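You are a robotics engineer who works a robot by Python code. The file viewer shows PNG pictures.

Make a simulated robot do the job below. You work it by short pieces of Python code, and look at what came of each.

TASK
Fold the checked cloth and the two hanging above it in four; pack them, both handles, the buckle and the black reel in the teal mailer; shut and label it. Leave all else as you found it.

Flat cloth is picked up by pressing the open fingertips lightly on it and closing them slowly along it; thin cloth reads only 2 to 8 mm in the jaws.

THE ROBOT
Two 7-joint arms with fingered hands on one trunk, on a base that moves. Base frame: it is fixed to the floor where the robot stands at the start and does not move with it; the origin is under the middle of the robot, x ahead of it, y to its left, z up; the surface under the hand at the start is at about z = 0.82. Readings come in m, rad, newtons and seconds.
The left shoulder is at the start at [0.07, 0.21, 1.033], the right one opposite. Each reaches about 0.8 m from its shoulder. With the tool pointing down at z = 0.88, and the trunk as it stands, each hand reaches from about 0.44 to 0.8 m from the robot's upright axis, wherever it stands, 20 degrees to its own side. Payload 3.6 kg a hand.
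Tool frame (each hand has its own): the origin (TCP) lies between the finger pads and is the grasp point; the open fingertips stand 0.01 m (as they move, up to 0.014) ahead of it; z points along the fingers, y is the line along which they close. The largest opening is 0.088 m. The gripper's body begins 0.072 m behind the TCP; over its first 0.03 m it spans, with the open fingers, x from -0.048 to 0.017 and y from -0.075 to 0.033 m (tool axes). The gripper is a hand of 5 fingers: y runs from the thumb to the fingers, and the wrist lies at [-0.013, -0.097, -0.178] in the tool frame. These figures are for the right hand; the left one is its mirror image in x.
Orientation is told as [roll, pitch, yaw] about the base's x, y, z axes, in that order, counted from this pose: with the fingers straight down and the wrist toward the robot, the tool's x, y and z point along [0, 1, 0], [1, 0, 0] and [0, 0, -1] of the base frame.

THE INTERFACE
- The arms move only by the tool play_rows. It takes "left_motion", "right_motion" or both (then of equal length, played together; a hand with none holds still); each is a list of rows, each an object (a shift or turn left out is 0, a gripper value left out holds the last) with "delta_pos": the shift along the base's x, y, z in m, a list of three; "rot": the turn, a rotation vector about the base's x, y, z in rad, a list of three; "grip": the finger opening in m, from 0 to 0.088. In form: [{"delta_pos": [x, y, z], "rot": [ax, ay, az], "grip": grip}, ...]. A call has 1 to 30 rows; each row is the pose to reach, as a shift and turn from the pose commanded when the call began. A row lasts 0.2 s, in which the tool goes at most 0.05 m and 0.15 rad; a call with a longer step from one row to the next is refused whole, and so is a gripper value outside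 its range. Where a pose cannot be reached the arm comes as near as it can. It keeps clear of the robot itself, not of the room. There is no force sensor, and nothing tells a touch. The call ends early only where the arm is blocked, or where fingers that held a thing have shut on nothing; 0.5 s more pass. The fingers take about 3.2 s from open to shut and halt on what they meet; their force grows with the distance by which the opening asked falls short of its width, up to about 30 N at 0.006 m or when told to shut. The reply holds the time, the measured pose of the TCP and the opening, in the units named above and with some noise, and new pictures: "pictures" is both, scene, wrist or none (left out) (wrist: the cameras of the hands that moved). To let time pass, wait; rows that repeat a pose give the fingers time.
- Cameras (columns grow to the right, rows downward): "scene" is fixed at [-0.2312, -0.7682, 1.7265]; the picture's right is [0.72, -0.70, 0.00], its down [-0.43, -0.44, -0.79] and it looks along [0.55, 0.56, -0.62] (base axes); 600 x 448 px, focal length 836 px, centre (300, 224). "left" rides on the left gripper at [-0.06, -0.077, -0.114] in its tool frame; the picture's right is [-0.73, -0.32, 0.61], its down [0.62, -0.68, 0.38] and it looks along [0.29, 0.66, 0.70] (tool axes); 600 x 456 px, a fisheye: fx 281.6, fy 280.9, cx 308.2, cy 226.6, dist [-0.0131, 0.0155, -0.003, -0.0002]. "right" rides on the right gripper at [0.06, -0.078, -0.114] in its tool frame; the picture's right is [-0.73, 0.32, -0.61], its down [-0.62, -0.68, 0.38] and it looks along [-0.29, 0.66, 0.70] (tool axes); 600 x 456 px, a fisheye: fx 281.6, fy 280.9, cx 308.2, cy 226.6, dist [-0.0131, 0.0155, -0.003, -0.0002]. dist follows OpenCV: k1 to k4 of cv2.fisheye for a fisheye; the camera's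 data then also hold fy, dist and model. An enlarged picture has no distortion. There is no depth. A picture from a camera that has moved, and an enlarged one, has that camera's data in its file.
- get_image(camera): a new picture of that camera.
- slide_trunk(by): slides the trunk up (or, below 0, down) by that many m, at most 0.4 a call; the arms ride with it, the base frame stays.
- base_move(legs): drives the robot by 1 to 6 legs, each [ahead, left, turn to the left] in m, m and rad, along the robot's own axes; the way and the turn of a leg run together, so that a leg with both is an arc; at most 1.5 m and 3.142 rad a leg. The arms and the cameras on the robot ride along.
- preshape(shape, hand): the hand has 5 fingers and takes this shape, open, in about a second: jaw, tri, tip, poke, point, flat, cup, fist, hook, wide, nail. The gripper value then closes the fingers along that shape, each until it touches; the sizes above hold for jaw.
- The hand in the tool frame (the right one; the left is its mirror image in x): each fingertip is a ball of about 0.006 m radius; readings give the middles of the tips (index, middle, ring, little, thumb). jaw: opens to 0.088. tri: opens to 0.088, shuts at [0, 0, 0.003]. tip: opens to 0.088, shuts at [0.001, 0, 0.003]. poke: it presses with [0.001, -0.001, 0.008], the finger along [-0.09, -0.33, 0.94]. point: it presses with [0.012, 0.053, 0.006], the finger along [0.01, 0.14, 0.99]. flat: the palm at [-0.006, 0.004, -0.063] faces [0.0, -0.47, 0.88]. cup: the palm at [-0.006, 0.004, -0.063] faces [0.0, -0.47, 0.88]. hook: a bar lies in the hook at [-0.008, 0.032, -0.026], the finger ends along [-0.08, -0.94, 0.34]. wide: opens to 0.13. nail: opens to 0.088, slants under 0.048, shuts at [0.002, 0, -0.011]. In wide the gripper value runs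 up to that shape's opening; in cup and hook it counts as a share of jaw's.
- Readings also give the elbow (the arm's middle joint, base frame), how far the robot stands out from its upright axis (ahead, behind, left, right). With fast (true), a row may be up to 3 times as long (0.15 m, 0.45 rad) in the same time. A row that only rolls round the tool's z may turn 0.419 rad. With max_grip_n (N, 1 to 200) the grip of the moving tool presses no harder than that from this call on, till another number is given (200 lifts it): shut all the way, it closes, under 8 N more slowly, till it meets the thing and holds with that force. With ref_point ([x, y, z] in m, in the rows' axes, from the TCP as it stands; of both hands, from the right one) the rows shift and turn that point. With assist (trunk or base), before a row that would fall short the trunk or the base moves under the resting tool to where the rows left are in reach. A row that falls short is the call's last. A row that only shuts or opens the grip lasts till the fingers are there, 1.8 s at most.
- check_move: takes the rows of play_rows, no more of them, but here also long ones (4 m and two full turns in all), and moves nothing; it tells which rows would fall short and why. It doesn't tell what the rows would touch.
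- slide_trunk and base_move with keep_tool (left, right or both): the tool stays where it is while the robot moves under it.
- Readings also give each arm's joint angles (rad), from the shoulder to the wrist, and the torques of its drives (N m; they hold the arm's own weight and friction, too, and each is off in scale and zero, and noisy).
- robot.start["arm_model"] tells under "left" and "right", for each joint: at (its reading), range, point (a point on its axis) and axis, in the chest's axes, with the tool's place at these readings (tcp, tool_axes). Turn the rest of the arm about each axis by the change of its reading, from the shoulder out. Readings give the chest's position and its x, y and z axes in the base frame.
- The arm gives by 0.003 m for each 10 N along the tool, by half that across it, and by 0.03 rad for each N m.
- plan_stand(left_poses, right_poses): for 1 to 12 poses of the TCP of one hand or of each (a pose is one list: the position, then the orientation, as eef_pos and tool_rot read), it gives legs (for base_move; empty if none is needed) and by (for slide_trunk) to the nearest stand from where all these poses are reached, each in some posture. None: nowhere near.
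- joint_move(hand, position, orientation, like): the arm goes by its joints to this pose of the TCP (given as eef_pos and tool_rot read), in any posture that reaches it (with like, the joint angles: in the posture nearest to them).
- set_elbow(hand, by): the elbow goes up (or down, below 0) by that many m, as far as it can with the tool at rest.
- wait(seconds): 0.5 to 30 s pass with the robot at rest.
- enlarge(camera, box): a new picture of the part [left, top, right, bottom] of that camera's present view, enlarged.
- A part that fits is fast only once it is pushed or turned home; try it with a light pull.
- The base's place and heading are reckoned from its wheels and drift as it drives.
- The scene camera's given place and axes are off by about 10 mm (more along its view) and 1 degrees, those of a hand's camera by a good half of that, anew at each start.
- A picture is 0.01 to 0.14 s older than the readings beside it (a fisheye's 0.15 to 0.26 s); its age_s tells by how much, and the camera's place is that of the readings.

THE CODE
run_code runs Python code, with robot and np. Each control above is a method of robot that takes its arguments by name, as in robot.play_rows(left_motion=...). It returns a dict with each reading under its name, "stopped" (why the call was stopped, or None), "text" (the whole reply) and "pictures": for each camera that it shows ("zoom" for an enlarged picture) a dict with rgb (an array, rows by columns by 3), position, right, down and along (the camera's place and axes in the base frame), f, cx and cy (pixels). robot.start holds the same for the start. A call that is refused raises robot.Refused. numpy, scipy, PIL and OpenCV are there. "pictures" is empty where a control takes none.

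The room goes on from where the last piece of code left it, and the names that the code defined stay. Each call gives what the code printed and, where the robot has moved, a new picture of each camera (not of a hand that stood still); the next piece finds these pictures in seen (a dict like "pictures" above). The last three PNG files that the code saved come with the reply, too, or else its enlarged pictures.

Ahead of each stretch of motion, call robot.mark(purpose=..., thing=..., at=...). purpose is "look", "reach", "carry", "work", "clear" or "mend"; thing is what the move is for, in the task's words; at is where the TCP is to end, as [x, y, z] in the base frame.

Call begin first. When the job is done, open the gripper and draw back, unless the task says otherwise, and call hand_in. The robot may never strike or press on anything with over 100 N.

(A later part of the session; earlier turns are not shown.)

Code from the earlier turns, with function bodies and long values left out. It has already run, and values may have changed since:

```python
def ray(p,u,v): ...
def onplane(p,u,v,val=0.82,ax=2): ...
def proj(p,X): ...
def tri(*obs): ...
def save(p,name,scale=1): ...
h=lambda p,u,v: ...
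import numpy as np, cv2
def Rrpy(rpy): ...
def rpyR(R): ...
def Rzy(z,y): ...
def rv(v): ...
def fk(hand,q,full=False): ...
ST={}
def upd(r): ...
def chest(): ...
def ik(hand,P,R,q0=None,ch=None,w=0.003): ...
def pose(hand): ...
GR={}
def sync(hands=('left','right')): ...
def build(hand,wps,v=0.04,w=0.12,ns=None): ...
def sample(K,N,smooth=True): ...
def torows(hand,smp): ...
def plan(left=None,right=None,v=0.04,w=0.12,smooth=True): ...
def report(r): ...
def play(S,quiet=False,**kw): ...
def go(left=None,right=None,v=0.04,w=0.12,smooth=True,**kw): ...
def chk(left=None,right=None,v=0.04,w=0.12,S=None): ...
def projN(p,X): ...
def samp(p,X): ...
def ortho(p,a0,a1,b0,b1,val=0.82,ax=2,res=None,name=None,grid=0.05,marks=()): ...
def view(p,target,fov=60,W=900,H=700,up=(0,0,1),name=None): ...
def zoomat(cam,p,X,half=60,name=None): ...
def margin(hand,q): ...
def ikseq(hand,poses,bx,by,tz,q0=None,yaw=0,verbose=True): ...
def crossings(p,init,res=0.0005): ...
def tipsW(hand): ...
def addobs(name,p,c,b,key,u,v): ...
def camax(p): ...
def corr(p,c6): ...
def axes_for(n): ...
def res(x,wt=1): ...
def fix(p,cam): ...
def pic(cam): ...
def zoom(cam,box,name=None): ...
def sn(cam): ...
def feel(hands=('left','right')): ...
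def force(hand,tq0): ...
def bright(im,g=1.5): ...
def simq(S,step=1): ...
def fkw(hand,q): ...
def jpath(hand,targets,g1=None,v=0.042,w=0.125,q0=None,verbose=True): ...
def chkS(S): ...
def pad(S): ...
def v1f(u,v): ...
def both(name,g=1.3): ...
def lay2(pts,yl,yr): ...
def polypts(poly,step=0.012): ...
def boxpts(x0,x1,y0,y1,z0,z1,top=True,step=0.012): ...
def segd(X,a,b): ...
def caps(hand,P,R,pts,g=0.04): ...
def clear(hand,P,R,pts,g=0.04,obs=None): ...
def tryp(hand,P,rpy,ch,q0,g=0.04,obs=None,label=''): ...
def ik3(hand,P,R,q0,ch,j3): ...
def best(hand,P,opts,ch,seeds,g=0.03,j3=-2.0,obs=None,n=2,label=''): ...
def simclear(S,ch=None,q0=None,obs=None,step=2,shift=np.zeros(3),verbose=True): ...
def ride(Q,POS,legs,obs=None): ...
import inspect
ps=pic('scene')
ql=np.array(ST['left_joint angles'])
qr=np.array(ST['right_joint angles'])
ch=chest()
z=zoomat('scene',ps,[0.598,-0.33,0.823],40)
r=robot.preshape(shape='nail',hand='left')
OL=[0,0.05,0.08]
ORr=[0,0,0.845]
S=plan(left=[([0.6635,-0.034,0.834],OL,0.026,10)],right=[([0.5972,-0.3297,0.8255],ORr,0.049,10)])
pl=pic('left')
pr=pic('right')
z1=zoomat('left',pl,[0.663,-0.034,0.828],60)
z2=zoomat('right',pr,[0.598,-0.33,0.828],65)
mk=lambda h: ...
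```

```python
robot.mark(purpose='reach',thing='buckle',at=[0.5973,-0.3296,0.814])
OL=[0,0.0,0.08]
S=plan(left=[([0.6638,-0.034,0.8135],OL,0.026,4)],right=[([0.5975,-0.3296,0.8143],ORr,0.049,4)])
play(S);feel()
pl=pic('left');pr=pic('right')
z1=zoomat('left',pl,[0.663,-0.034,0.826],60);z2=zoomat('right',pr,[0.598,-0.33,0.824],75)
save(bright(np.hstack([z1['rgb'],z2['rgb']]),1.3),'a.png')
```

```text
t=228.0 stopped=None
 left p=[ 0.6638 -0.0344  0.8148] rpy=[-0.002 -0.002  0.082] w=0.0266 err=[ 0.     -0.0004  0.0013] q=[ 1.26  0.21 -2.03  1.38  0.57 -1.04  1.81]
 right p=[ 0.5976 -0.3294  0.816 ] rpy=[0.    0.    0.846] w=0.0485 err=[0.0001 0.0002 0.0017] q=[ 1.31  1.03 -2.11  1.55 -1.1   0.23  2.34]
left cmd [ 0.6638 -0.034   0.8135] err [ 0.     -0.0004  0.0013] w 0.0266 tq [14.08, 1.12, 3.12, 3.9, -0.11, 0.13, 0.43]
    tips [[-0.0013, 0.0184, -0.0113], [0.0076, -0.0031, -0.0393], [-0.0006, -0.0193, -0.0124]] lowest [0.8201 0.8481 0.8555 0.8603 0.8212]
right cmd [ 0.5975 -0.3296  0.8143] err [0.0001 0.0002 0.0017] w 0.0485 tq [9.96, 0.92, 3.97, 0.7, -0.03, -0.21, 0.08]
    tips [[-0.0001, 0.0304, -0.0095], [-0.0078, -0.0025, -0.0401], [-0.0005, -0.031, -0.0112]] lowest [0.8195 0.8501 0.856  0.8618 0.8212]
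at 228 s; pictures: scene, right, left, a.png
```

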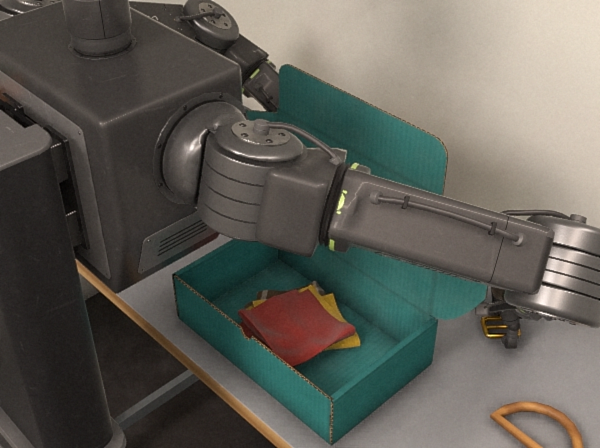

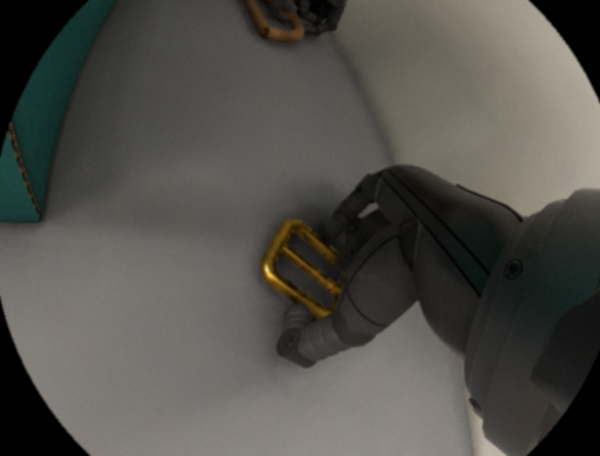

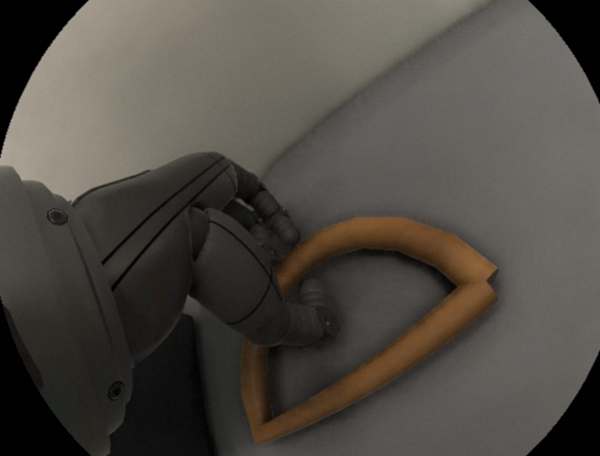

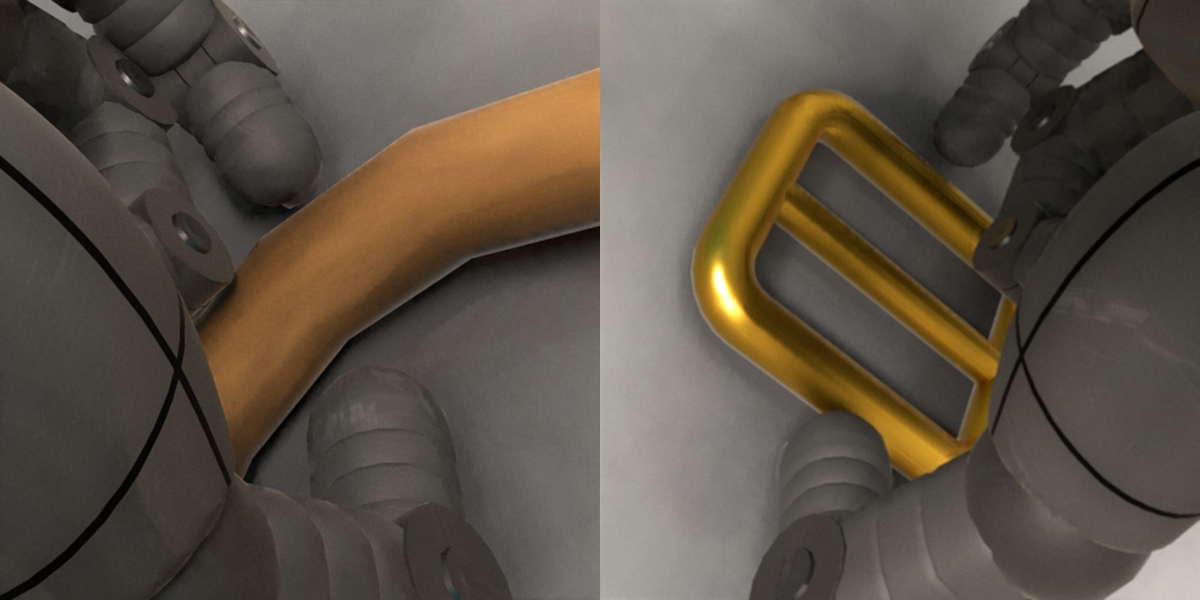

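```python
r=robot.play_rows(left_motion=[{'grip':0.0}],right_motion=[{'grip':0.0}],max_grip_n=5);upd(r);GR['left']=0;GR['right']=0;print(r['stopped']);feel()
pl=pic('left');pr=pic('right')
z1=zoomat('left',pl,[0.663,-0.034,0.826],60);z2=zoomat('right',pr,[0.598,-0.33,0.824],75)
save(bright(np.hstack([z1['rgb'],z2['rgb']]),1.3),'a.png')
```

```text
None
left cmd [ 0.6638 -0.034   0.8135] err [ 0.0001 -0.0001  0.001 ] w 0.012 tq [15.2, 1.52, 3.3, 3.87, -0.15, 0.04, 0.43]
    tips [[-0.0032, 0.0105, -0.0108], [0.0064, -0.0033, -0.0441], [-0.0018, -0.0126, -0.0119]] lowest [0.8193 0.8526 0.8585 0.8633 0.8204]
right cmd [ 0.5975 -0.3296  0.8143] err [0.0001 0.0003 0.0011] w 0.0382 tq [10.19, 1.73, 4.39, 0.49, 0.11, -0.26, 0.06]
    tips [[0.0009, 0.0233, -0.0109], [-0.0081, -0.0034, -0.0463], [-0.0002, -0.0257, -0.0116]] lowest [0.8203 0.8557 0.8606 0.8645 0.8209]
at 230 s; pictures: scene, right, left, a.png
```

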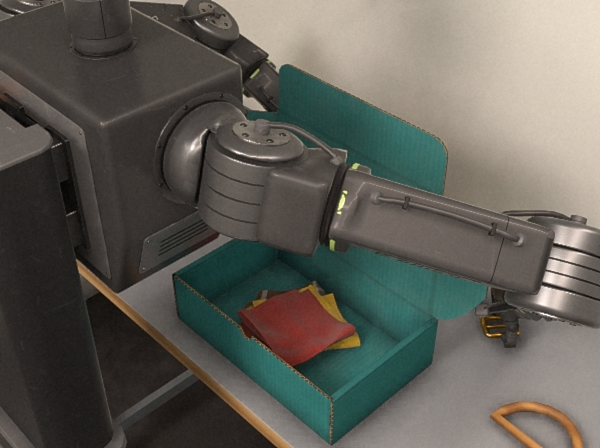

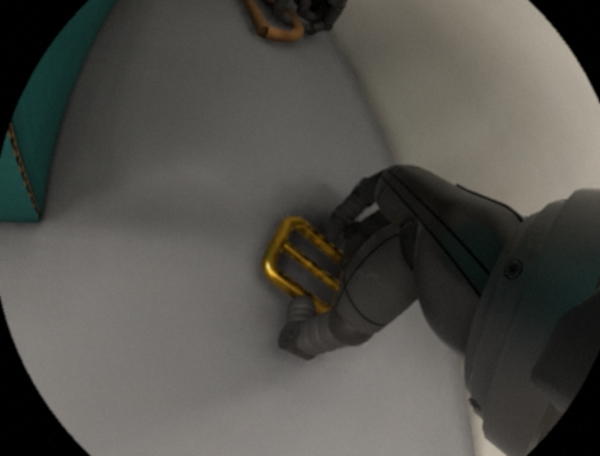

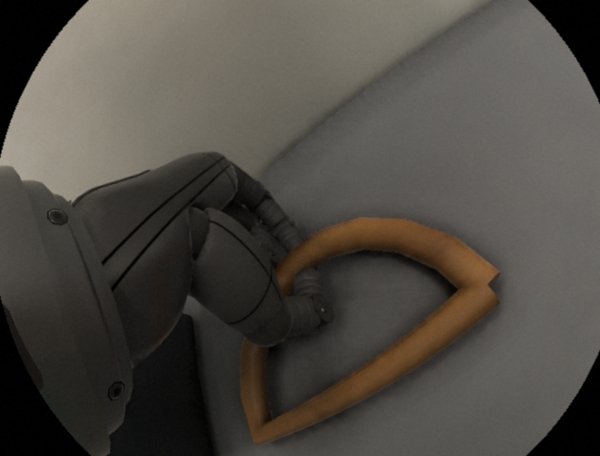

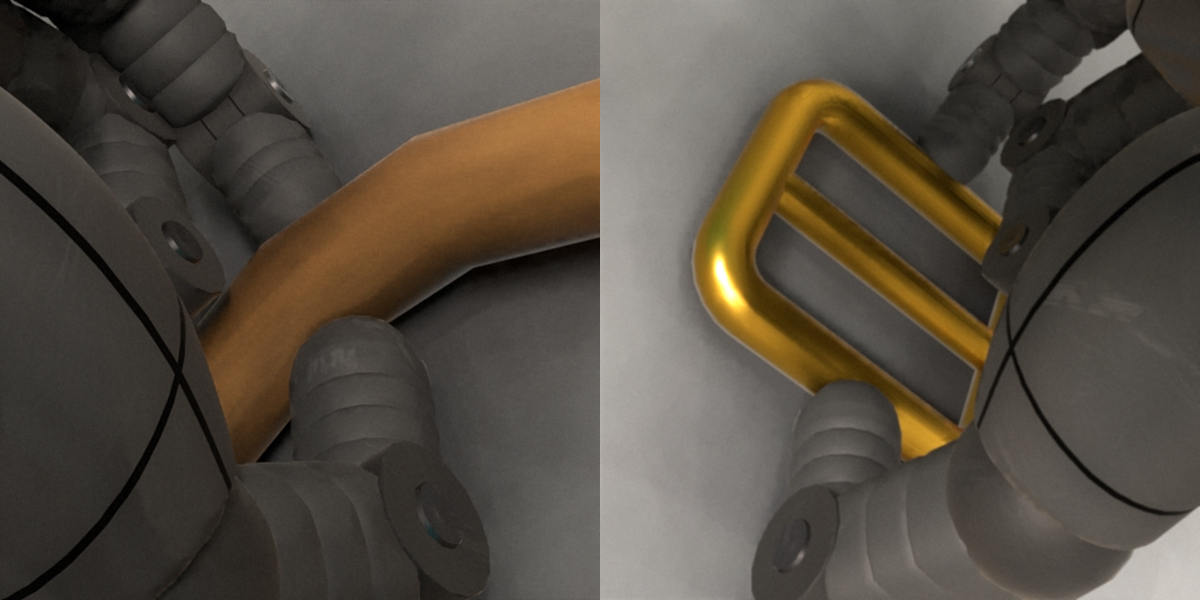

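```python
robot.mark(purpose='carry',thing='handle and buckle',at=[0.664,-0.034,0.84])
S=plan(left=[([0.6645,-0.034,0.838],OL,0.0,4)],right=[([0.5975,-0.3296,0.839],ORr,0.0,4)],smooth=False)
play(S);feel()
pl=pic('left');pr=pic('right')
z1=zoomat('left',pl,pose('left')[0]+[-0.02,0,0.01],120);z2=zoomat('right',pr,pose('right')[0]+[0,0,0.01],75)
z3=zoomat('right',pr,pose('left')[0]+[-0.02,0,0.01],55);z4=zoomat('scene',ps,pose('right')[0],35)
save(bright(np.vstack([np.hstack([z1['rgb'],z2['rgb']]),np.hstack([cv2.resize(z3['rgb'],(600,600)),cv2.resize(z4['rgb'],(600,600))])]),1.3),'a.png')
```

```text
t=230.9 stopped=None
 left p=[ 0.6648 -0.0336  0.8375] rpy=[0.    0.002 0.082] w=0.0101 err=[ 0.0003  0.0004 -0.0005] q=[ 1.3   0.24 -2.    1.45  0.6  -1.08  1.78]
 right p=[ 0.5969 -0.3294  0.8387] rpy=[ 0.    -0.002  0.846] w=0.0376 err=[-0.0006  0.0002 -0.0003] q=[ 1.43  1.06 -2.19  1.62 -1.16  0.23  2.44]
left cmd [ 0.6645 -0.034   0.838 ] err [ 0.0003  0.0004 -0.0005] w 0.0101 tq [17.67, 1.94, 4.1, 3.41, -0.42, -0.12, 0.4]
    tips [[-0.004, 0.0087, -0.0115], [0.0071, -0.0017, -0.048], [-0.0015, -0.0132, -0.0116]] lowest [0.843  0.8795 0.8853 0.8903 0.8431]
right cmd [ 0.5975 -0.3296  0.839 ] err [-0.0006  0.0002 -0.0003] w 0.0376 tq [11.57, 1.25, 5.27, 0.88, 0.08, -0.44, 0.13]
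    tips [[0.0009, 0.0233, -0.0109], [-0.0079, -0.0019, -0.0476], [0.0011, -0.0265, -0.0127]] lowest [0.8436 0.8803 0.8852 0.8908 0.8453]
at 231 s; pictures: scene, right, left, a.png
```

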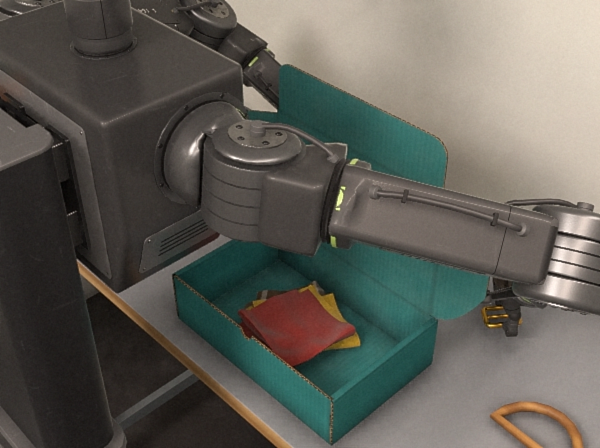

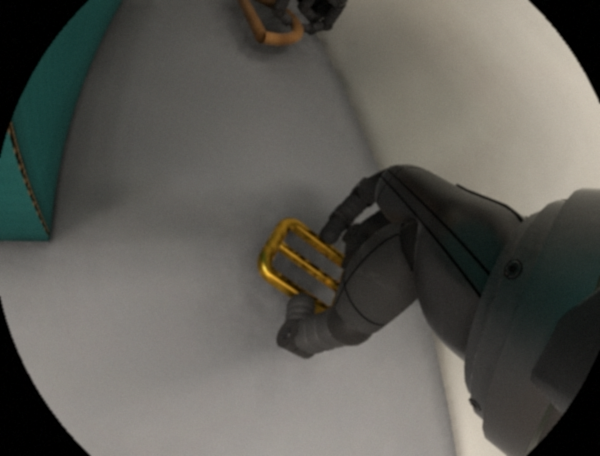

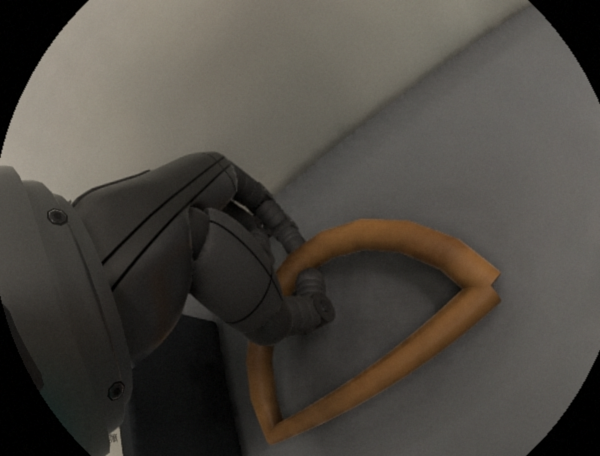

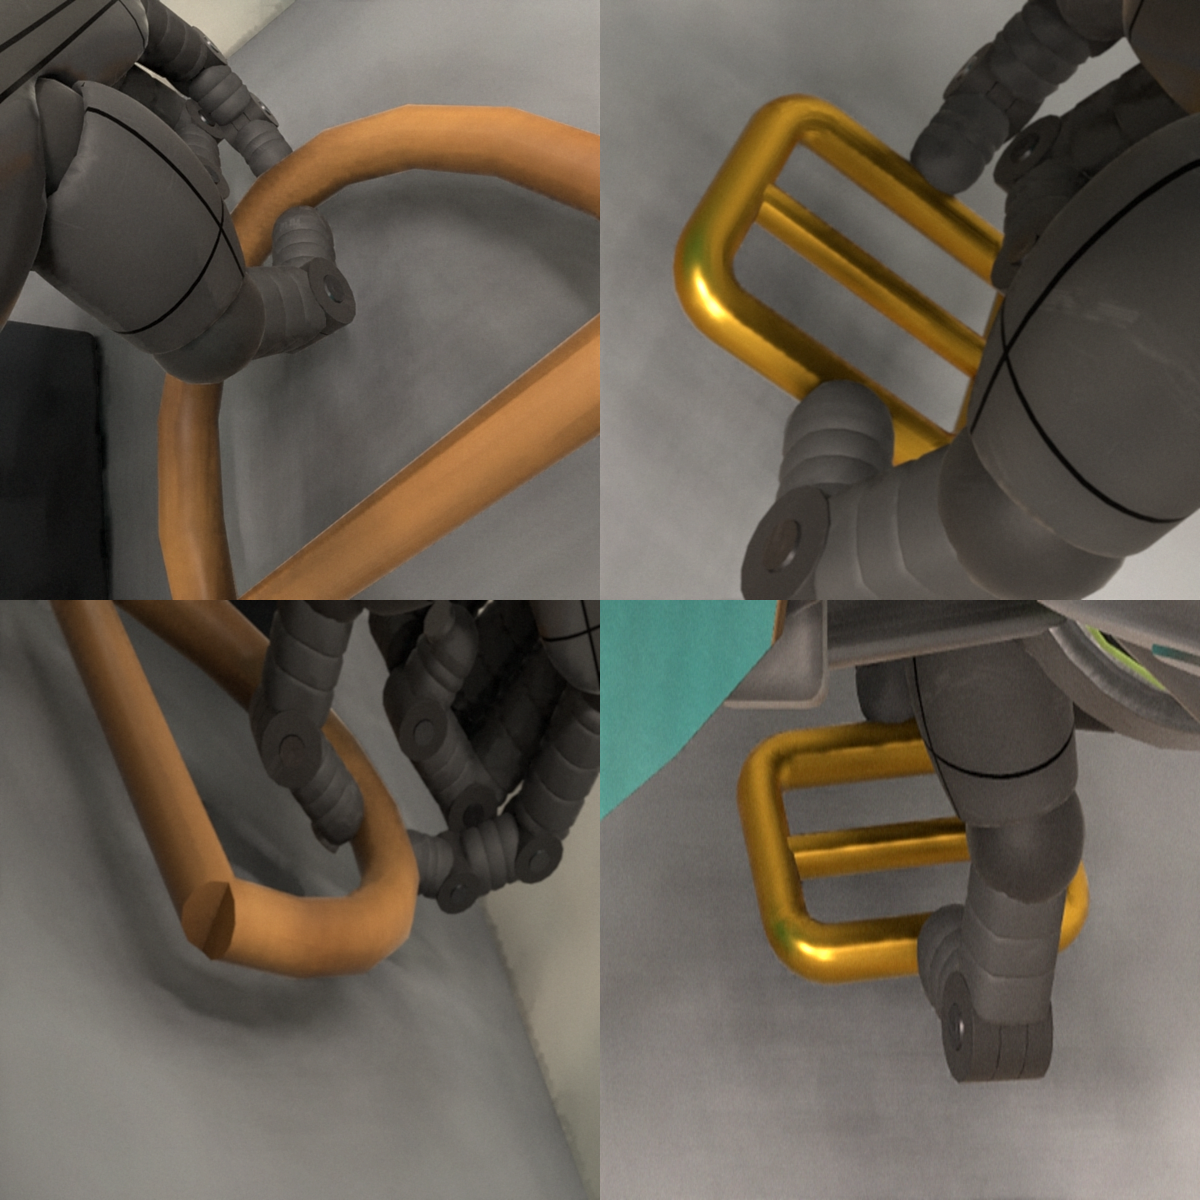

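```python
ql=np.array(ST['left_joint angles']);qr=np.array(ST['right_joint angles']);ch=chest();print(ch[0])
for P in ([0.40,-0.245,0.823],[0.38,-0.24,0.823]):
  for rpy in ([0,0,0.85],[0,0.2,0.5],[0,0,1.2],[0,0,1.57]):
    q=qr
    for Pm,rm in (([0.57,-0.43,0.92],[0,0,0.85]),([0.47,-0.45,0.95],rpy),([0.4,-0.35,0.95],rpy)):
        q,e,a=ik('right',Pm,Rrpy(rm),q,ch)
    tryp('right',P,rpy,ch,q,0.045)
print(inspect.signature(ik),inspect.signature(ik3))
print(robot.start['arm_model']['right']['joints'] if 'joints' in robot.start['arm_model']['right'] else robot.start['arm_model']['right'])
```

```text
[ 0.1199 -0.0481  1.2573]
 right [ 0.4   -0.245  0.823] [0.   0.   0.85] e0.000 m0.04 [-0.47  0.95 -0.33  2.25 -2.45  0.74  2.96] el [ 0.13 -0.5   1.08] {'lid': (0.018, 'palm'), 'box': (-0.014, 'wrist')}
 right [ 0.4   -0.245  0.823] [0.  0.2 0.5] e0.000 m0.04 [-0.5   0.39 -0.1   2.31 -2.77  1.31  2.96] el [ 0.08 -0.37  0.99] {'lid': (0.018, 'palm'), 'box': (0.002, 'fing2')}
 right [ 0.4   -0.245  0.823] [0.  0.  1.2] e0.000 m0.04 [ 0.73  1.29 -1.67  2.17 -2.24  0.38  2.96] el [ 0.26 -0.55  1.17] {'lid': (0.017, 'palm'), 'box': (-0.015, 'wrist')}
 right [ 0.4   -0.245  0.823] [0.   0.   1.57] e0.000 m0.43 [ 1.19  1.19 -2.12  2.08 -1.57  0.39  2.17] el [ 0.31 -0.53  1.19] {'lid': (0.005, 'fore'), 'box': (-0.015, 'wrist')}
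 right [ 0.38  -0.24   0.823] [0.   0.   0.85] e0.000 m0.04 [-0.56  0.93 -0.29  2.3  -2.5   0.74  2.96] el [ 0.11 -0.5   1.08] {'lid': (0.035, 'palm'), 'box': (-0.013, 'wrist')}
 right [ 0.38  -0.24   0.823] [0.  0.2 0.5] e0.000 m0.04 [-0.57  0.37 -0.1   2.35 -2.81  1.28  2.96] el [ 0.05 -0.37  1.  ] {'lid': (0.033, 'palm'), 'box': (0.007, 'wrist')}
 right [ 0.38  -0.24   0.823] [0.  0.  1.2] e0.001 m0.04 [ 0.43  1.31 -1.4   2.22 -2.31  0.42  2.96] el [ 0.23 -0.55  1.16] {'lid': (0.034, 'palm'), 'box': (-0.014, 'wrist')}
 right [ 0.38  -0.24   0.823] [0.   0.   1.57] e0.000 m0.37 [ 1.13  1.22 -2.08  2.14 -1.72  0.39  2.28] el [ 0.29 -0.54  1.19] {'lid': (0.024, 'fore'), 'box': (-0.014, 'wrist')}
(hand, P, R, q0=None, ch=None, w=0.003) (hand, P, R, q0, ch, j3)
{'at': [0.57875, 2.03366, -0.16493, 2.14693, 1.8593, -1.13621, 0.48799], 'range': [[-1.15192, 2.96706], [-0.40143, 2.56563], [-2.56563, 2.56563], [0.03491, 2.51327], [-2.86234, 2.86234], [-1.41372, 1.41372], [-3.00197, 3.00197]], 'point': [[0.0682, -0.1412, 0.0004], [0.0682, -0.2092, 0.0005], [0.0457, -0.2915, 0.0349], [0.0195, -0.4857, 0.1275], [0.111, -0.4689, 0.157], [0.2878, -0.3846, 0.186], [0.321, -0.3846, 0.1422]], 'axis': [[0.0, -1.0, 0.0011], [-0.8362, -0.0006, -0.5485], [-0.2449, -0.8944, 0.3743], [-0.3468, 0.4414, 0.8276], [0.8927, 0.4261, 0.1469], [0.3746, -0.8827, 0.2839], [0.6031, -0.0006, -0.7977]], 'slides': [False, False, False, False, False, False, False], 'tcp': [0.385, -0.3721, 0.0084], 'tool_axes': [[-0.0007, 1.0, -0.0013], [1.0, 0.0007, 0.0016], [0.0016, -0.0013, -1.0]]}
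at 231 s; pictures: none, as the robot has not moved
```

```python
S=plan(left=[([0.672,-0.025,0.90],[0,0.03,0.05],0),([0.675,0.06,0.965],[0,0.03,-0.05],0),([0.65,0.225,0.985],[0,0,-0.2],0)],
       right=[([0.595,-0.36,0.865],[0,0,0.85],0),([0.588,-0.425,0.905],[0,0,0.8],0),([0.55,-0.46,0.95],[0,0,0.7],0)],v=0.03)
print({k:len(v) for k,v in S.items()})
Q=simclear(S);chkS(S)
POS={h:S[h][-1] for h in S}
ride(Q,POS,[[-0.15,-0.03,0]])
ch2=(ch[0]+[-0.15,-0.03,0],ch[1])
for rpy in ([0,0,0.5],[0,0.15,0.4],[0,0.15,0.2],[0,0.2,0]):
    tryp('right',[0.39,-0.24,0.822],rpy,ch2,Q['right'],0.045)
for rpy in ([0,0,0],[0,0,-0.3],[0,0,-0.6]):
    tryp('left',[0.41,-0.115,0.86],rpy,ch2,Q['left'],0.02)
```

```text
{'left': 13, 'right': 13}
left maxerr 0.000 minmargin 0.30 q [ 1.73  1.13 -2.07  1.92  0.98 -0.72  0.9 ] el [0.35 0.43 1.27] {'lid': (0.019, 'fore', 0), 'disp': (0.047, 'fing', 3)}
right maxerr 0.000 minmargin 0.41 q [ 1.59  1.55 -2.01  1.77 -1.17  0.63  2.35] el [ 0.22 -0.56  1.25] {'lid': (0.011, 'cam', 0)}
13 rows; every row is in reach
ride left [0.5   0.195 0.985] {}
ride right [ 0.4  -0.49  0.95] {}
 right [ 0.39  -0.24   0.822] [0.  0.  0.5] e0.000 m0.04 [ 1.55  0.72 -2.53  1.98 -0.03 -0.63  1.87] el [ 0.28 -0.48  1.23] {'lid': (0.032, 'palm'), 'box': (-0.007, 'wrist')}
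 right [ 0.39  -0.24   0.822] [0.   0.15 0.4 ] e0.063 m0.04 [ 1.55  0.72 -2.53  1.66 -1.    0.01  2.96] el [ 0.28 -0.48  1.23] {'lid': (0.028, 'palm'), 'box': (0.002, 'wrist')}
 right [ 0.39  -0.24   0.822] [-0.    0.15  0.2 ] e0.000 m0.04 [ 1.6   0.6  -2.53  1.97  0.36 -0.76  1.93] el [ 0.3  -0.45  1.24] {'lid': (0.033, 'palm'), 'box': (0.009, 'wrist')}
 right [ 0.39  -0.24   0.822] [0.  0.2 0. ] e0.000 m0.04 [ 1.61  0.55 -2.53  1.96  0.51 -0.83  2.05] el [ 0.31 -0.43  1.24] {'lid': (0.037, 'palm'), 'box': (0.007, 'palm')}
 left [ 0.41  -0.115  0.86 ] [0. 0. 0.] e0.000 m0.04 [ 1.25  0.21 -1.96  1.78  0.49 -1.37  1.9 ] el [0.33 0.17 1.15] {'lid': (0.021, 'palm'), 'box': (0.02, 'fing2')}
 left [ 0.41  -0.115  0.86 ] [ 0.   0.  -0.3] e0.000 m0.24 [ 1.23  0.31 -1.93  1.82  0.43 -1.18  1.62] el [0.32 0.2  1.15] {'lid': (0.011, 'palm'), 'box': (0.011, 'fing2')}
 left [ 0.41  -0.115  0.86 ] [ 0.   0.  -0.6] e0.000 m0.48 [ 1.25  0.38 -1.94  1.82  0.46 -0.94  1.33] el [0.32 0.22 1.15] {'lid': (0.004, 'palm'), 'box': (0.006, 'fing2')}
at 231 s; pictures: scene
```

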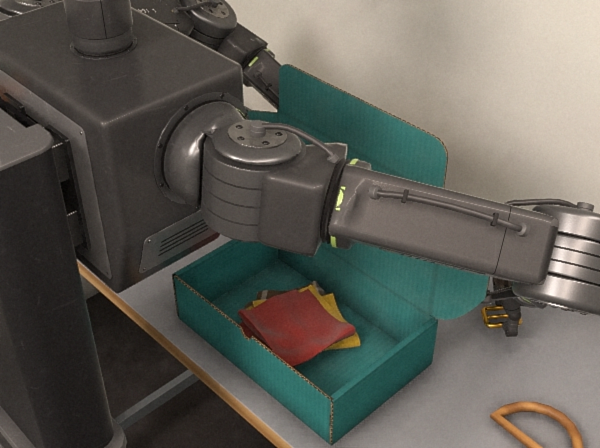

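```python
S=plan(left=[([0.672,-0.025,0.90],[0,0.03,0.05],0),([0.675,0.06,0.965],[0,0.03,-0.05],0),([0.65,0.225,0.985],[0,0,-0.2],0)],
       right=[([0.599,-0.35,0.86],[0,0,0.85],0),([0.595,-0.40,0.89],[0,0,0.8],0),([0.575,-0.425,0.925],[0,0,0.72],0)],v=0.03)
Q=simclear(S);POS={h:S[h][-1] for h in S};ride(Q,POS,[[-0.15,-0.03,0]])
robot.mark(purpose='carry',thing='handle and buckle',at=[0.65,0.225,0.985])
play(S);feel()
pl=pic('left');pr=pic('right')
def held(name='a.png'):
    global pl,pr
    pl=pic('left');pr=pic('right')
    z1=zoomat('left',pl,pose('left')[0]+pose('left')[1]@[0,-0.02,-0.01],120);z2=zoomat('right',pr,pose('right')[0]+pose('right')[1]@[0,0,-0.01],75)
    save(bright(np.hstack([z1['rgb'],z2['rgb']]),1.3),name)
held()
```

```text
left maxerr 0.000 minmargin 0.30 q [ 1.73  1.13 -2.07  1.92  0.98 -0.72  0.9 ] el [0.35 0.43 1.27] {'lid': (0.019, 'fore', 0), 'disp': (0.047, 'fing', 3)}
right maxerr 0.000 minmargin 0.41 q [ 1.58  1.4  -2.09  1.73 -1.18  0.51  2.41] el [ 0.26 -0.56  1.24] {'lid': (0.012, 'cam', 0)}
ride left [0.5   0.195 0.985] {}
ride right [ 0.425 -0.455  0.925] {'lid': (0.039, 'cam', array([0., 0., 0.]))}
t=234.9 stopped=None
 left p=[0.6491 0.2247 0.985 ] rpy=[ 0.004  0.002 -0.199] w=0.0101 err=[-0.0009 -0.0003 -0.    ] q=[ 1.74  1.13 -2.08  1.93  0.97 -0.72  0.92]
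 right p=[ 0.5753 -0.4243  0.9253] rpy=[0.002 0.    0.721] w=0.0369 err=[0.0003 0.0007 0.0003] q=[ 1.58  1.4  -2.08  1.74 -1.19  0.51  2.42]
left cmd [0.65  0.225 0.985] err [-0.0009 -0.0003 -0.    ] w 0.0101 tq [11.99, 0.96, 4.77, 2.83, -0.32, 0.15, 0.52]
    tips [[-0.004, 0.0087, -0.0115], [0.0071, -0.0017, -0.048], [-0.0017, -0.0129, -0.0119]] lowest [0.9905 1.027  1.0329 1.0379 0.9909]
right cmd [ 0.575 -0.425  0.925] err [0.0003 0.0007 0.0003] w 0.0369 tq [8.25, 0.12, 6.12, 0.9, 0.19, -0.4, 0.07]
    tips [[0.0018, 0.0235, -0.0101], [-0.0079, -0.0019, -0.0476], [0.0009, -0.0257, -0.0112]] lowest [0.9294 0.9669 0.9718 0.9773 0.9305]
at 235 s; pictures: scene, right, left, a.png
```

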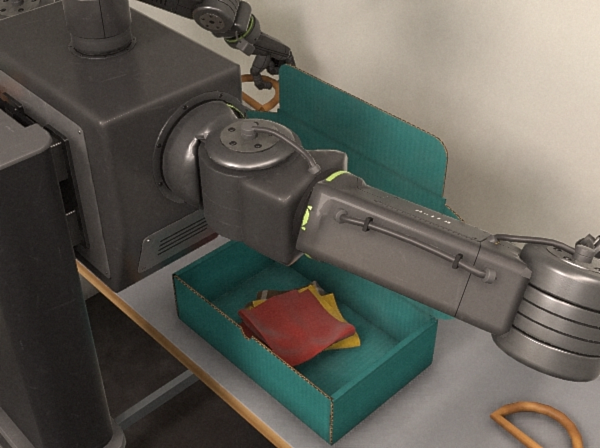

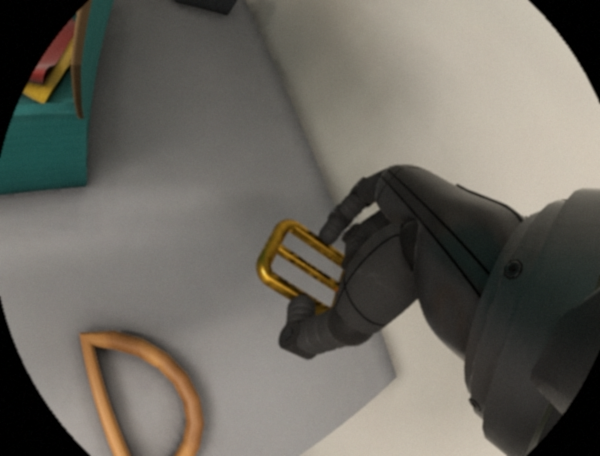

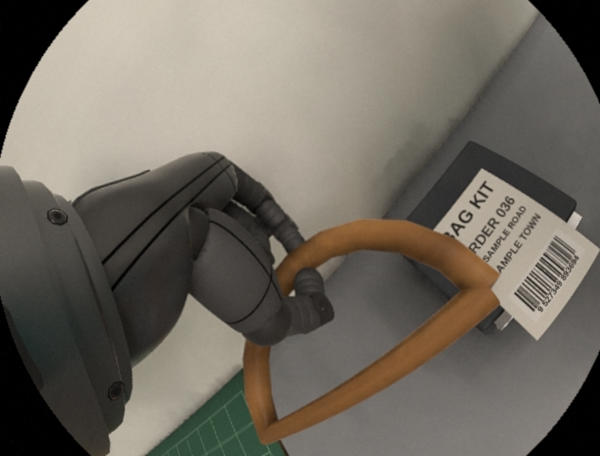

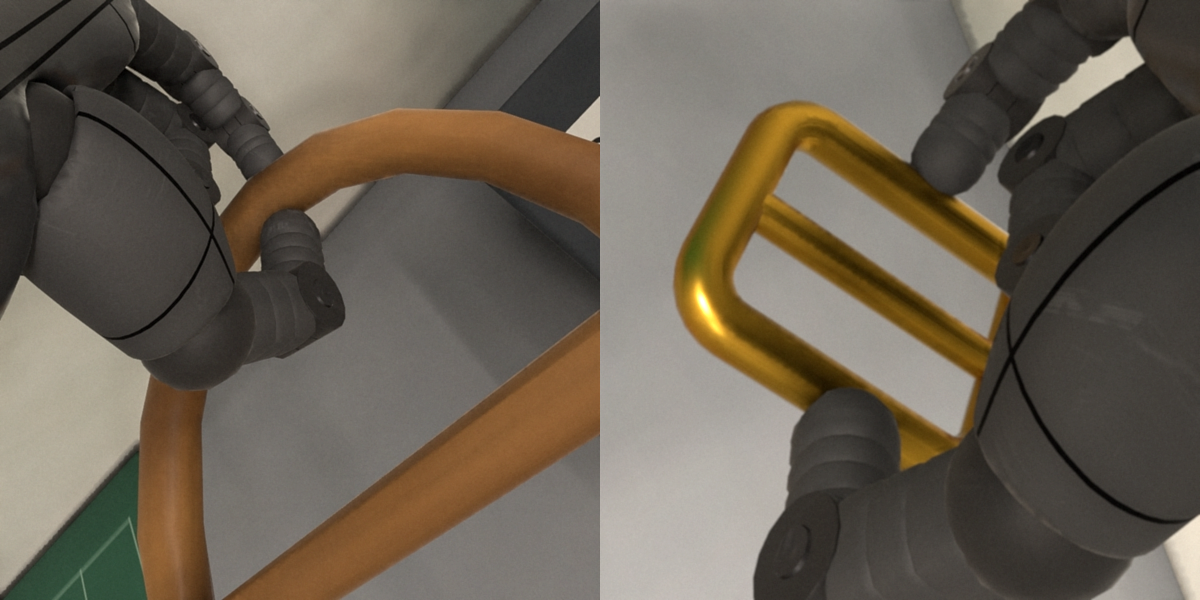

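```python
S=plan(right=[([0.47,-0.445,0.94],[0,0,1.2],0),([0.395,-0.38,0.945],[0,0,1.55],0),([0.375,-0.27,0.945],[0,0,1.6],0),([0.372,-0.195,0.915],[0,0,1.6],0),([0.372,-0.19,0.865],[0,0,1.6],0)],v=0.04)
Q=simclear(S);chkS(S)
q=np.array(ST['right_joint angles'])
for P,R,g in S['right']:
    q,e,a=ik('right',P,R,q);print(P.round(3),rpyR(R).round(2),q.round(2))
ps=pic('scene');z=zoom('scene',[180,230,440,420]);ortho(z,0.25,0.49,-0.32,0.04,0.85,2,name='a.png',grid=0.02)
```

```text
right maxerr 0.000 minmargin 0.06 q [ 1.23  1.15 -2.11  2.3  -2.02  0.48  2.7 ] el [ 0.32 -0.53  1.19] {'lid': (0.011, 'palm', 5), 'box': (0.023, 'thumb', 8)}
15 rows; every row is in reach
[ 0.548 -0.437  0.93 ] [0.   0.   0.84] [ 1.57  1.48 -2.06  1.74 -1.07  0.61  2.17]
[ 0.522 -0.442  0.934] [0.   0.   0.96] [ 1.57  1.54 -2.05  1.77 -1.01  0.7   2.  ]
[ 0.496 -0.445  0.937] [0.   0.   1.08] [ 1.58  1.6  -2.04  1.8  -0.99  0.79  1.86]
[ 0.47  -0.445  0.94 ] [0.  0.  1.2] [ 1.58  1.65 -2.04  1.84 -0.99  0.88  1.75]
[ 0.442 -0.434  0.942] [0.   0.   1.32] [ 1.58  1.71 -2.03  1.91 -1.02  0.94  1.68]
[ 0.413 -0.409  0.944] [0.   0.   1.43] [ 1.56  1.75 -2.03  2.04 -1.08  0.97  1.67]
[ 0.395 -0.38   0.945] [0.   0.   1.55] [ 1.55  1.75 -2.03  2.14 -1.13  0.97  1.67]
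[ 0.386 -0.346  0.945] [0.   0.   1.57] [ 1.53  1.73 -2.05  2.24 -1.21  0.91  1.78]
[ 0.379 -0.306  0.945] [0.   0.   1.58] [ 1.51  1.66 -2.07  2.34 -1.32  0.82  1.95]
[ 0.375 -0.27   0.945] [0.  0.  1.6] [ 1.5   1.56 -2.08  2.41 -1.44  0.75  2.12]
[ 0.373 -0.238  0.94 ] [0.  0.  1.6] [ 1.47  1.45 -2.09  2.45 -1.59  0.68  2.33]
[ 0.372 -0.21   0.929] [0.  0.  1.6] [ 1.42  1.33 -2.09  2.45 -1.77  0.61  2.54]
[ 0.372 -0.195  0.915] [0.  0.  1.6] [ 1.36  1.25 -2.09  2.43 -1.89  0.58  2.65]
[ 0.372 -0.191  0.894] [0.  0.  1.6] [ 1.3   1.2  -2.1   2.38 -1.96  0.53  2.69]
[ 0.372 -0.19   0.865] [0.  0.  1.6] [ 1.23  1.15 -2.11  2.3  -2.02  0.48  2.7 ]
at 235 s; pictures: scene, a.png
```

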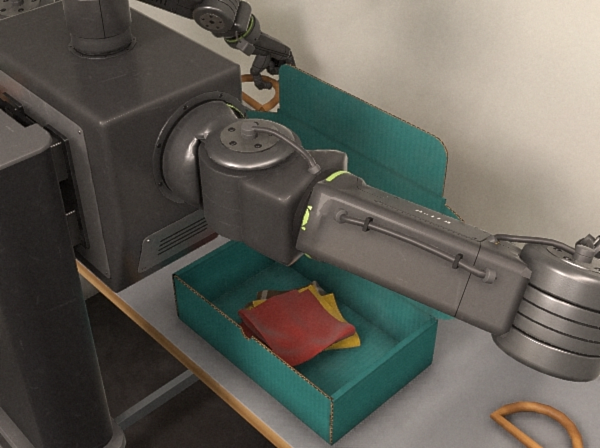

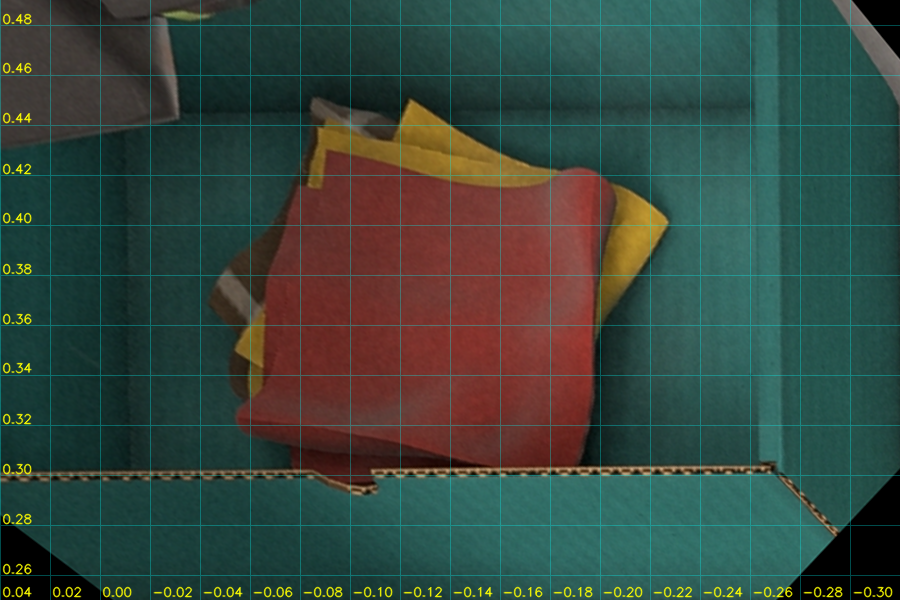

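```python
robot.mark(purpose='carry',thing='handle and buckle',at=[0.425,-0.455,0.925])
r=robot.base_move(legs=[[-0.15,-0.03,0]]);upd(r);print(r['text'][:200]);sync();GR['left']=0;GR['right']=0;feel();print(chest()[0])
held()
```

```text
clock: 237.1
left_eef_pos: [0.5009, 0.1962, 0.9843]
left_tool_rot: [-0.004, 0.003, -0.201]
left_width: 0.0101
left_shape: nail
left_fingertips: [[-0.004, 0.0087, -0.0115], [0.0071, -0.0017, -0.048], [
left cmd [0.5009 0.1962 0.9843] err [0. 0. 0.] w 0.0101 tq [13.11, 1.29, 4.77, 3.14, -0.35, 0.22, 0.49]
    tips [[-0.004, 0.0087, -0.0115], [0.0071, -0.0017, -0.048], [-0.0017, -0.0129, -0.0119]] lowest [0.9898 1.0263 1.032  1.037  0.9902]
right cmd [ 0.4254 -0.453   0.9249] err [0. 0. 0.] w 0.037 tq [8.68, 0.23, 6.09, 1.03, 0.17, -0.38, 0.14]
    tips [[0.0016, 0.0245, -0.011], [-0.0079, -0.0019, -0.0476], [0.001, -0.0254, -0.0105]] lowest [0.9299 0.9665 0.9714 0.9769 0.9294]
[-0.0296 -0.0745  1.2577]
at 237 s; pictures: scene, right, left, a.png
```

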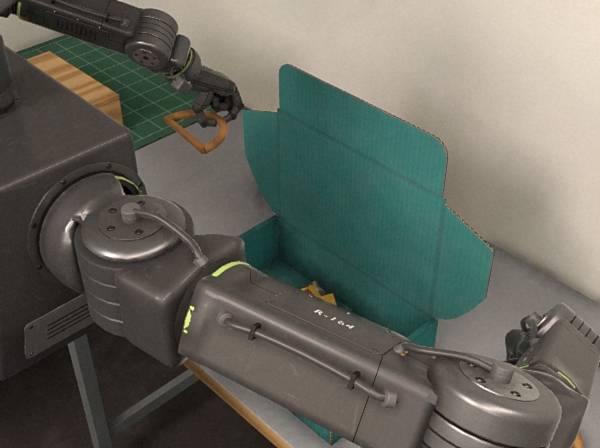

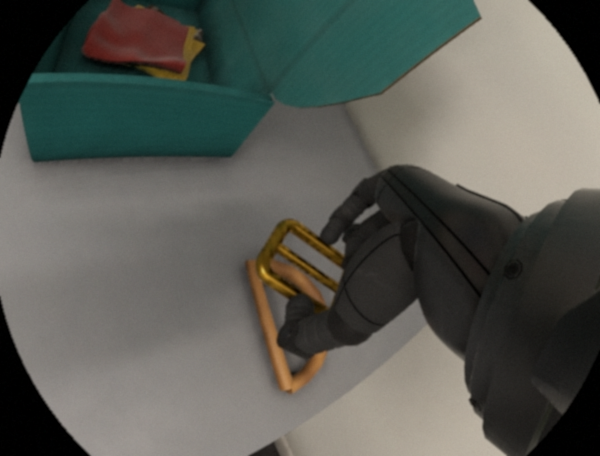

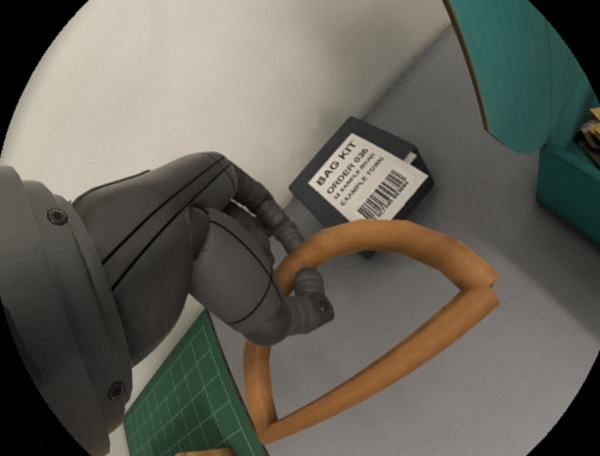

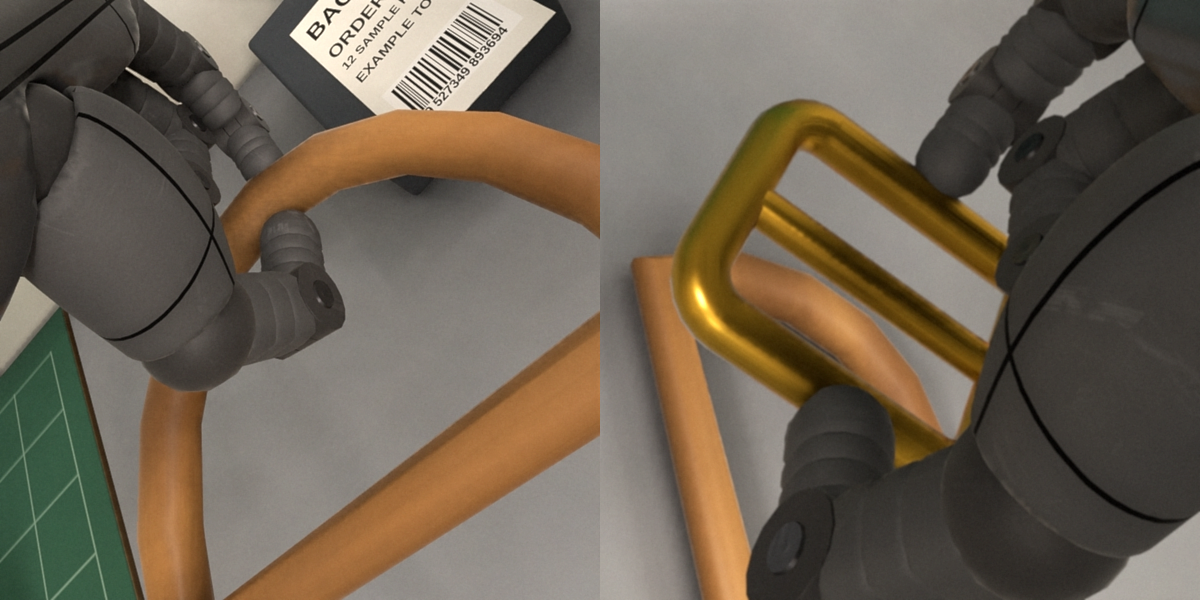

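```python
ch=chest();qr=np.array(ST['right_joint angles']);print(qr)
seeds=[[1.4,0.7,-2.1,1.95,0.0,-0.6,1.9],[1.4,0.7,-2.1,1.95,-1.0,0.3,2.4]]
for P in ([0.385,-0.238,0.822],[0.385,-0.238,0.94],[0.385,-0.32,0.945]):
  for rpy in ([0,0.1,0.2],[0,0.1,0.5],[-0.15,0.1,0.5],[-0.15,0.05,0.8]):
    for j3 in (-2.1,):
        q,e=ik3('right',P,Rrpy(rpy),np.array(seeds[0]),ch,j3);pts=fk('right',q,True)[2]@ch[1].T+ch[0]
        print(P,rpy,'e%.3f'%e,q.round(2),clear('right',P,Rrpy(rpy),pts,0.045))
```

```text
[ 1.578  1.405 -2.077  1.733 -1.187  0.513  2.419]
[0.385, -0.238, 0.822] [0, 0.1, 0.2] e0.000 [ 1.26  0.83 -2.1   2.01  0.33 -0.91  1.58] {'lid': (0.039, 'palm'), 'box': (0.008, 'wrist')}
[0.385, -0.238, 0.822] [0, 0.1, 0.5] e0.000 [ 1.28  0.88 -2.1   1.97  0.4  -0.69  1.24] {'lid': (0.032, 'palm'), 'box': (0.001, 'wrist')}
[0.385, -0.238, 0.822] [-0.15, 0.1, 0.5] e0.000 [ 1.26  0.83 -2.1   2.01  0.3  -0.88  1.25] {'lid': (0.034, 'palm'), 'box': (0.011, 'cam')}
[0.385, -0.238, 0.822] [-0.15, 0.05, 0.8] e0.000 [ 1.26  0.9  -2.1   1.99  0.28 -0.62  0.97] {'lid': (0.034, 'palm'), 'box': (0.001, 'wrist')}
[0.385, -0.238, 0.94] [0, 0.1, 0.2] e0.000 [ 1.59  0.95 -2.1   2.28  0.64 -1.04  1.45] {'lid': (0.022, 'fing2'), 'box': (0.041, 'fing')}
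[0.385, -0.238, 0.94] [0, 0.1, 0.5] e0.000 [ 1.6   1.01 -2.1   2.24  0.74 -0.83  1.07] {'lid': (0.016, 'fing2'), 'box': (0.045, 'thumb')}
[0.385, -0.238, 0.94] [-0.15, 0.1, 0.5] e0.000 [ 1.59  0.94 -2.1   2.28  0.62 -1.    1.12] {'lid': (0.018, 'fing2'), 'box': (0.045, 'thumb')}
[0.385, -0.238, 0.94] [-0.15, 0.05, 0.8] e0.000 [ 1.58  1.03 -2.1   2.26  0.66 -0.76  0.76] {'lid': (0.019, 'fing2'), 'box': (0.039, 'thumb')}
[0.385, -0.32, 0.945] [0, 0.1, 0.2] e0.000 [ 1.61  1.24 -2.1   2.26  0.72 -0.89  1.14] {'lid': (0.022, 'fing2'), 'box': (0.023, 'fing')}
[0.385, -0.32, 0.945] [0, 0.1, 0.5] e0.000 [ 1.63  1.28 -2.1   2.2   0.93 -0.72  0.68] {'lid': (0.016, 'fing2'), 'box': (0.021, 'fing')}
[0.385, -0.32, 0.945] [-0.15, 0.1, 0.5] e0.000 [ 1.61  1.24 -2.1   2.27  0.71 -0.85  0.81] {'lid': (0.018, 'fing2'), 'box': (0.021, 'fing')}
[0.385, -0.32, 0.945] [-0.15, 0.05, 0.8] e0.000 [ 1.61  1.31 -2.1   2.22  0.9  -0.63  0.34] {'lid': (0.019, 'fing2'), 'box': (0.022, 'fing')}
at 237 s; pictures: none, as the robot has not moved
```

```python
OB=[-0.05,0.08,0.3]
smp=jpath('right',[([0.378,-0.245,0.955],OB,[1.59,1.0,-2.1,2.25,0.6,-0.95,1.3])],g1=0)
S={'right':smp};simclear(S);chkS(S)
for P,R,g in smp: print(P.round(3),rpyR(R).round(2))
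```

```text
target [ 0.378 -0.245  0.955] [ 1.62  1.   -2.09  2.33  0.64 -1.04  1.32] e0.0000 a0.000
   [ 0.442 -0.417  0.939] [ 0.02 -0.12  0.73] wr [ 0.36 -0.51  1.11] el [ 0.12 -0.58  1.24]
   [ 0.471 -0.349  0.974] [ 0.05 -0.35  0.69] wr [ 0.37 -0.46  1.11] el [ 0.14 -0.58  1.25]
   [ 0.494 -0.282  1.01 ] [ 0.13 -0.51  0.5 ] wr [ 0.36 -0.39  1.12] el [ 0.16 -0.57  1.25]
   [ 0.475 -0.251  0.998] [ 0.13 -0.37  0.31] wr [ 0.34 -0.33  1.13] el [ 0.19 -0.55  1.25]
   [ 0.43  -0.243  0.973] [ 0.05 -0.14  0.28] wr [ 0.32 -0.3   1.13] el [ 0.21 -0.54  1.25]
   [ 0.378 -0.245  0.955] [-0.05  0.08  0.3 ] wr [ 0.3  -0.27  1.14] el [ 0.22 -0.53  1.25]
right maxerr 0.000 minmargin 0.04 q [ 1.98  0.8  -2.53  2.33  0.57 -0.86  1.64] el [ 0.25 -0.49  1.33] {'lid': (-0.015, 'palm', 3)}
11 rows; every row is in reach
[ 0.442 -0.417  0.939] [ 0.02 -0.12  0.73]
[ 0.457 -0.383  0.956] [ 0.03 -0.24  0.72]
[ 0.471 -0.349  0.974] [ 0.05 -0.35  0.69]
[ 0.485 -0.314  0.994] [ 0.08 -0.45  0.62]
[ 0.494 -0.282  1.01 ] [ 0.13 -0.51  0.5 ]
[ 0.491 -0.262  1.009] [ 0.15 -0.47  0.38]
[ 0.475 -0.251  0.998] [ 0.13 -0.37  0.31]
[ 0.454 -0.245  0.985] [ 0.09 -0.26  0.28]
[ 0.43  -0.243  0.973] [ 0.05 -0.14  0.28]
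[ 0.405 -0.243  0.963] [-0.   -0.03  0.28]
[ 0.378 -0.245  0.955] [-0.05  0.08  0.3 ]
at 237 s; pictures: scene
```

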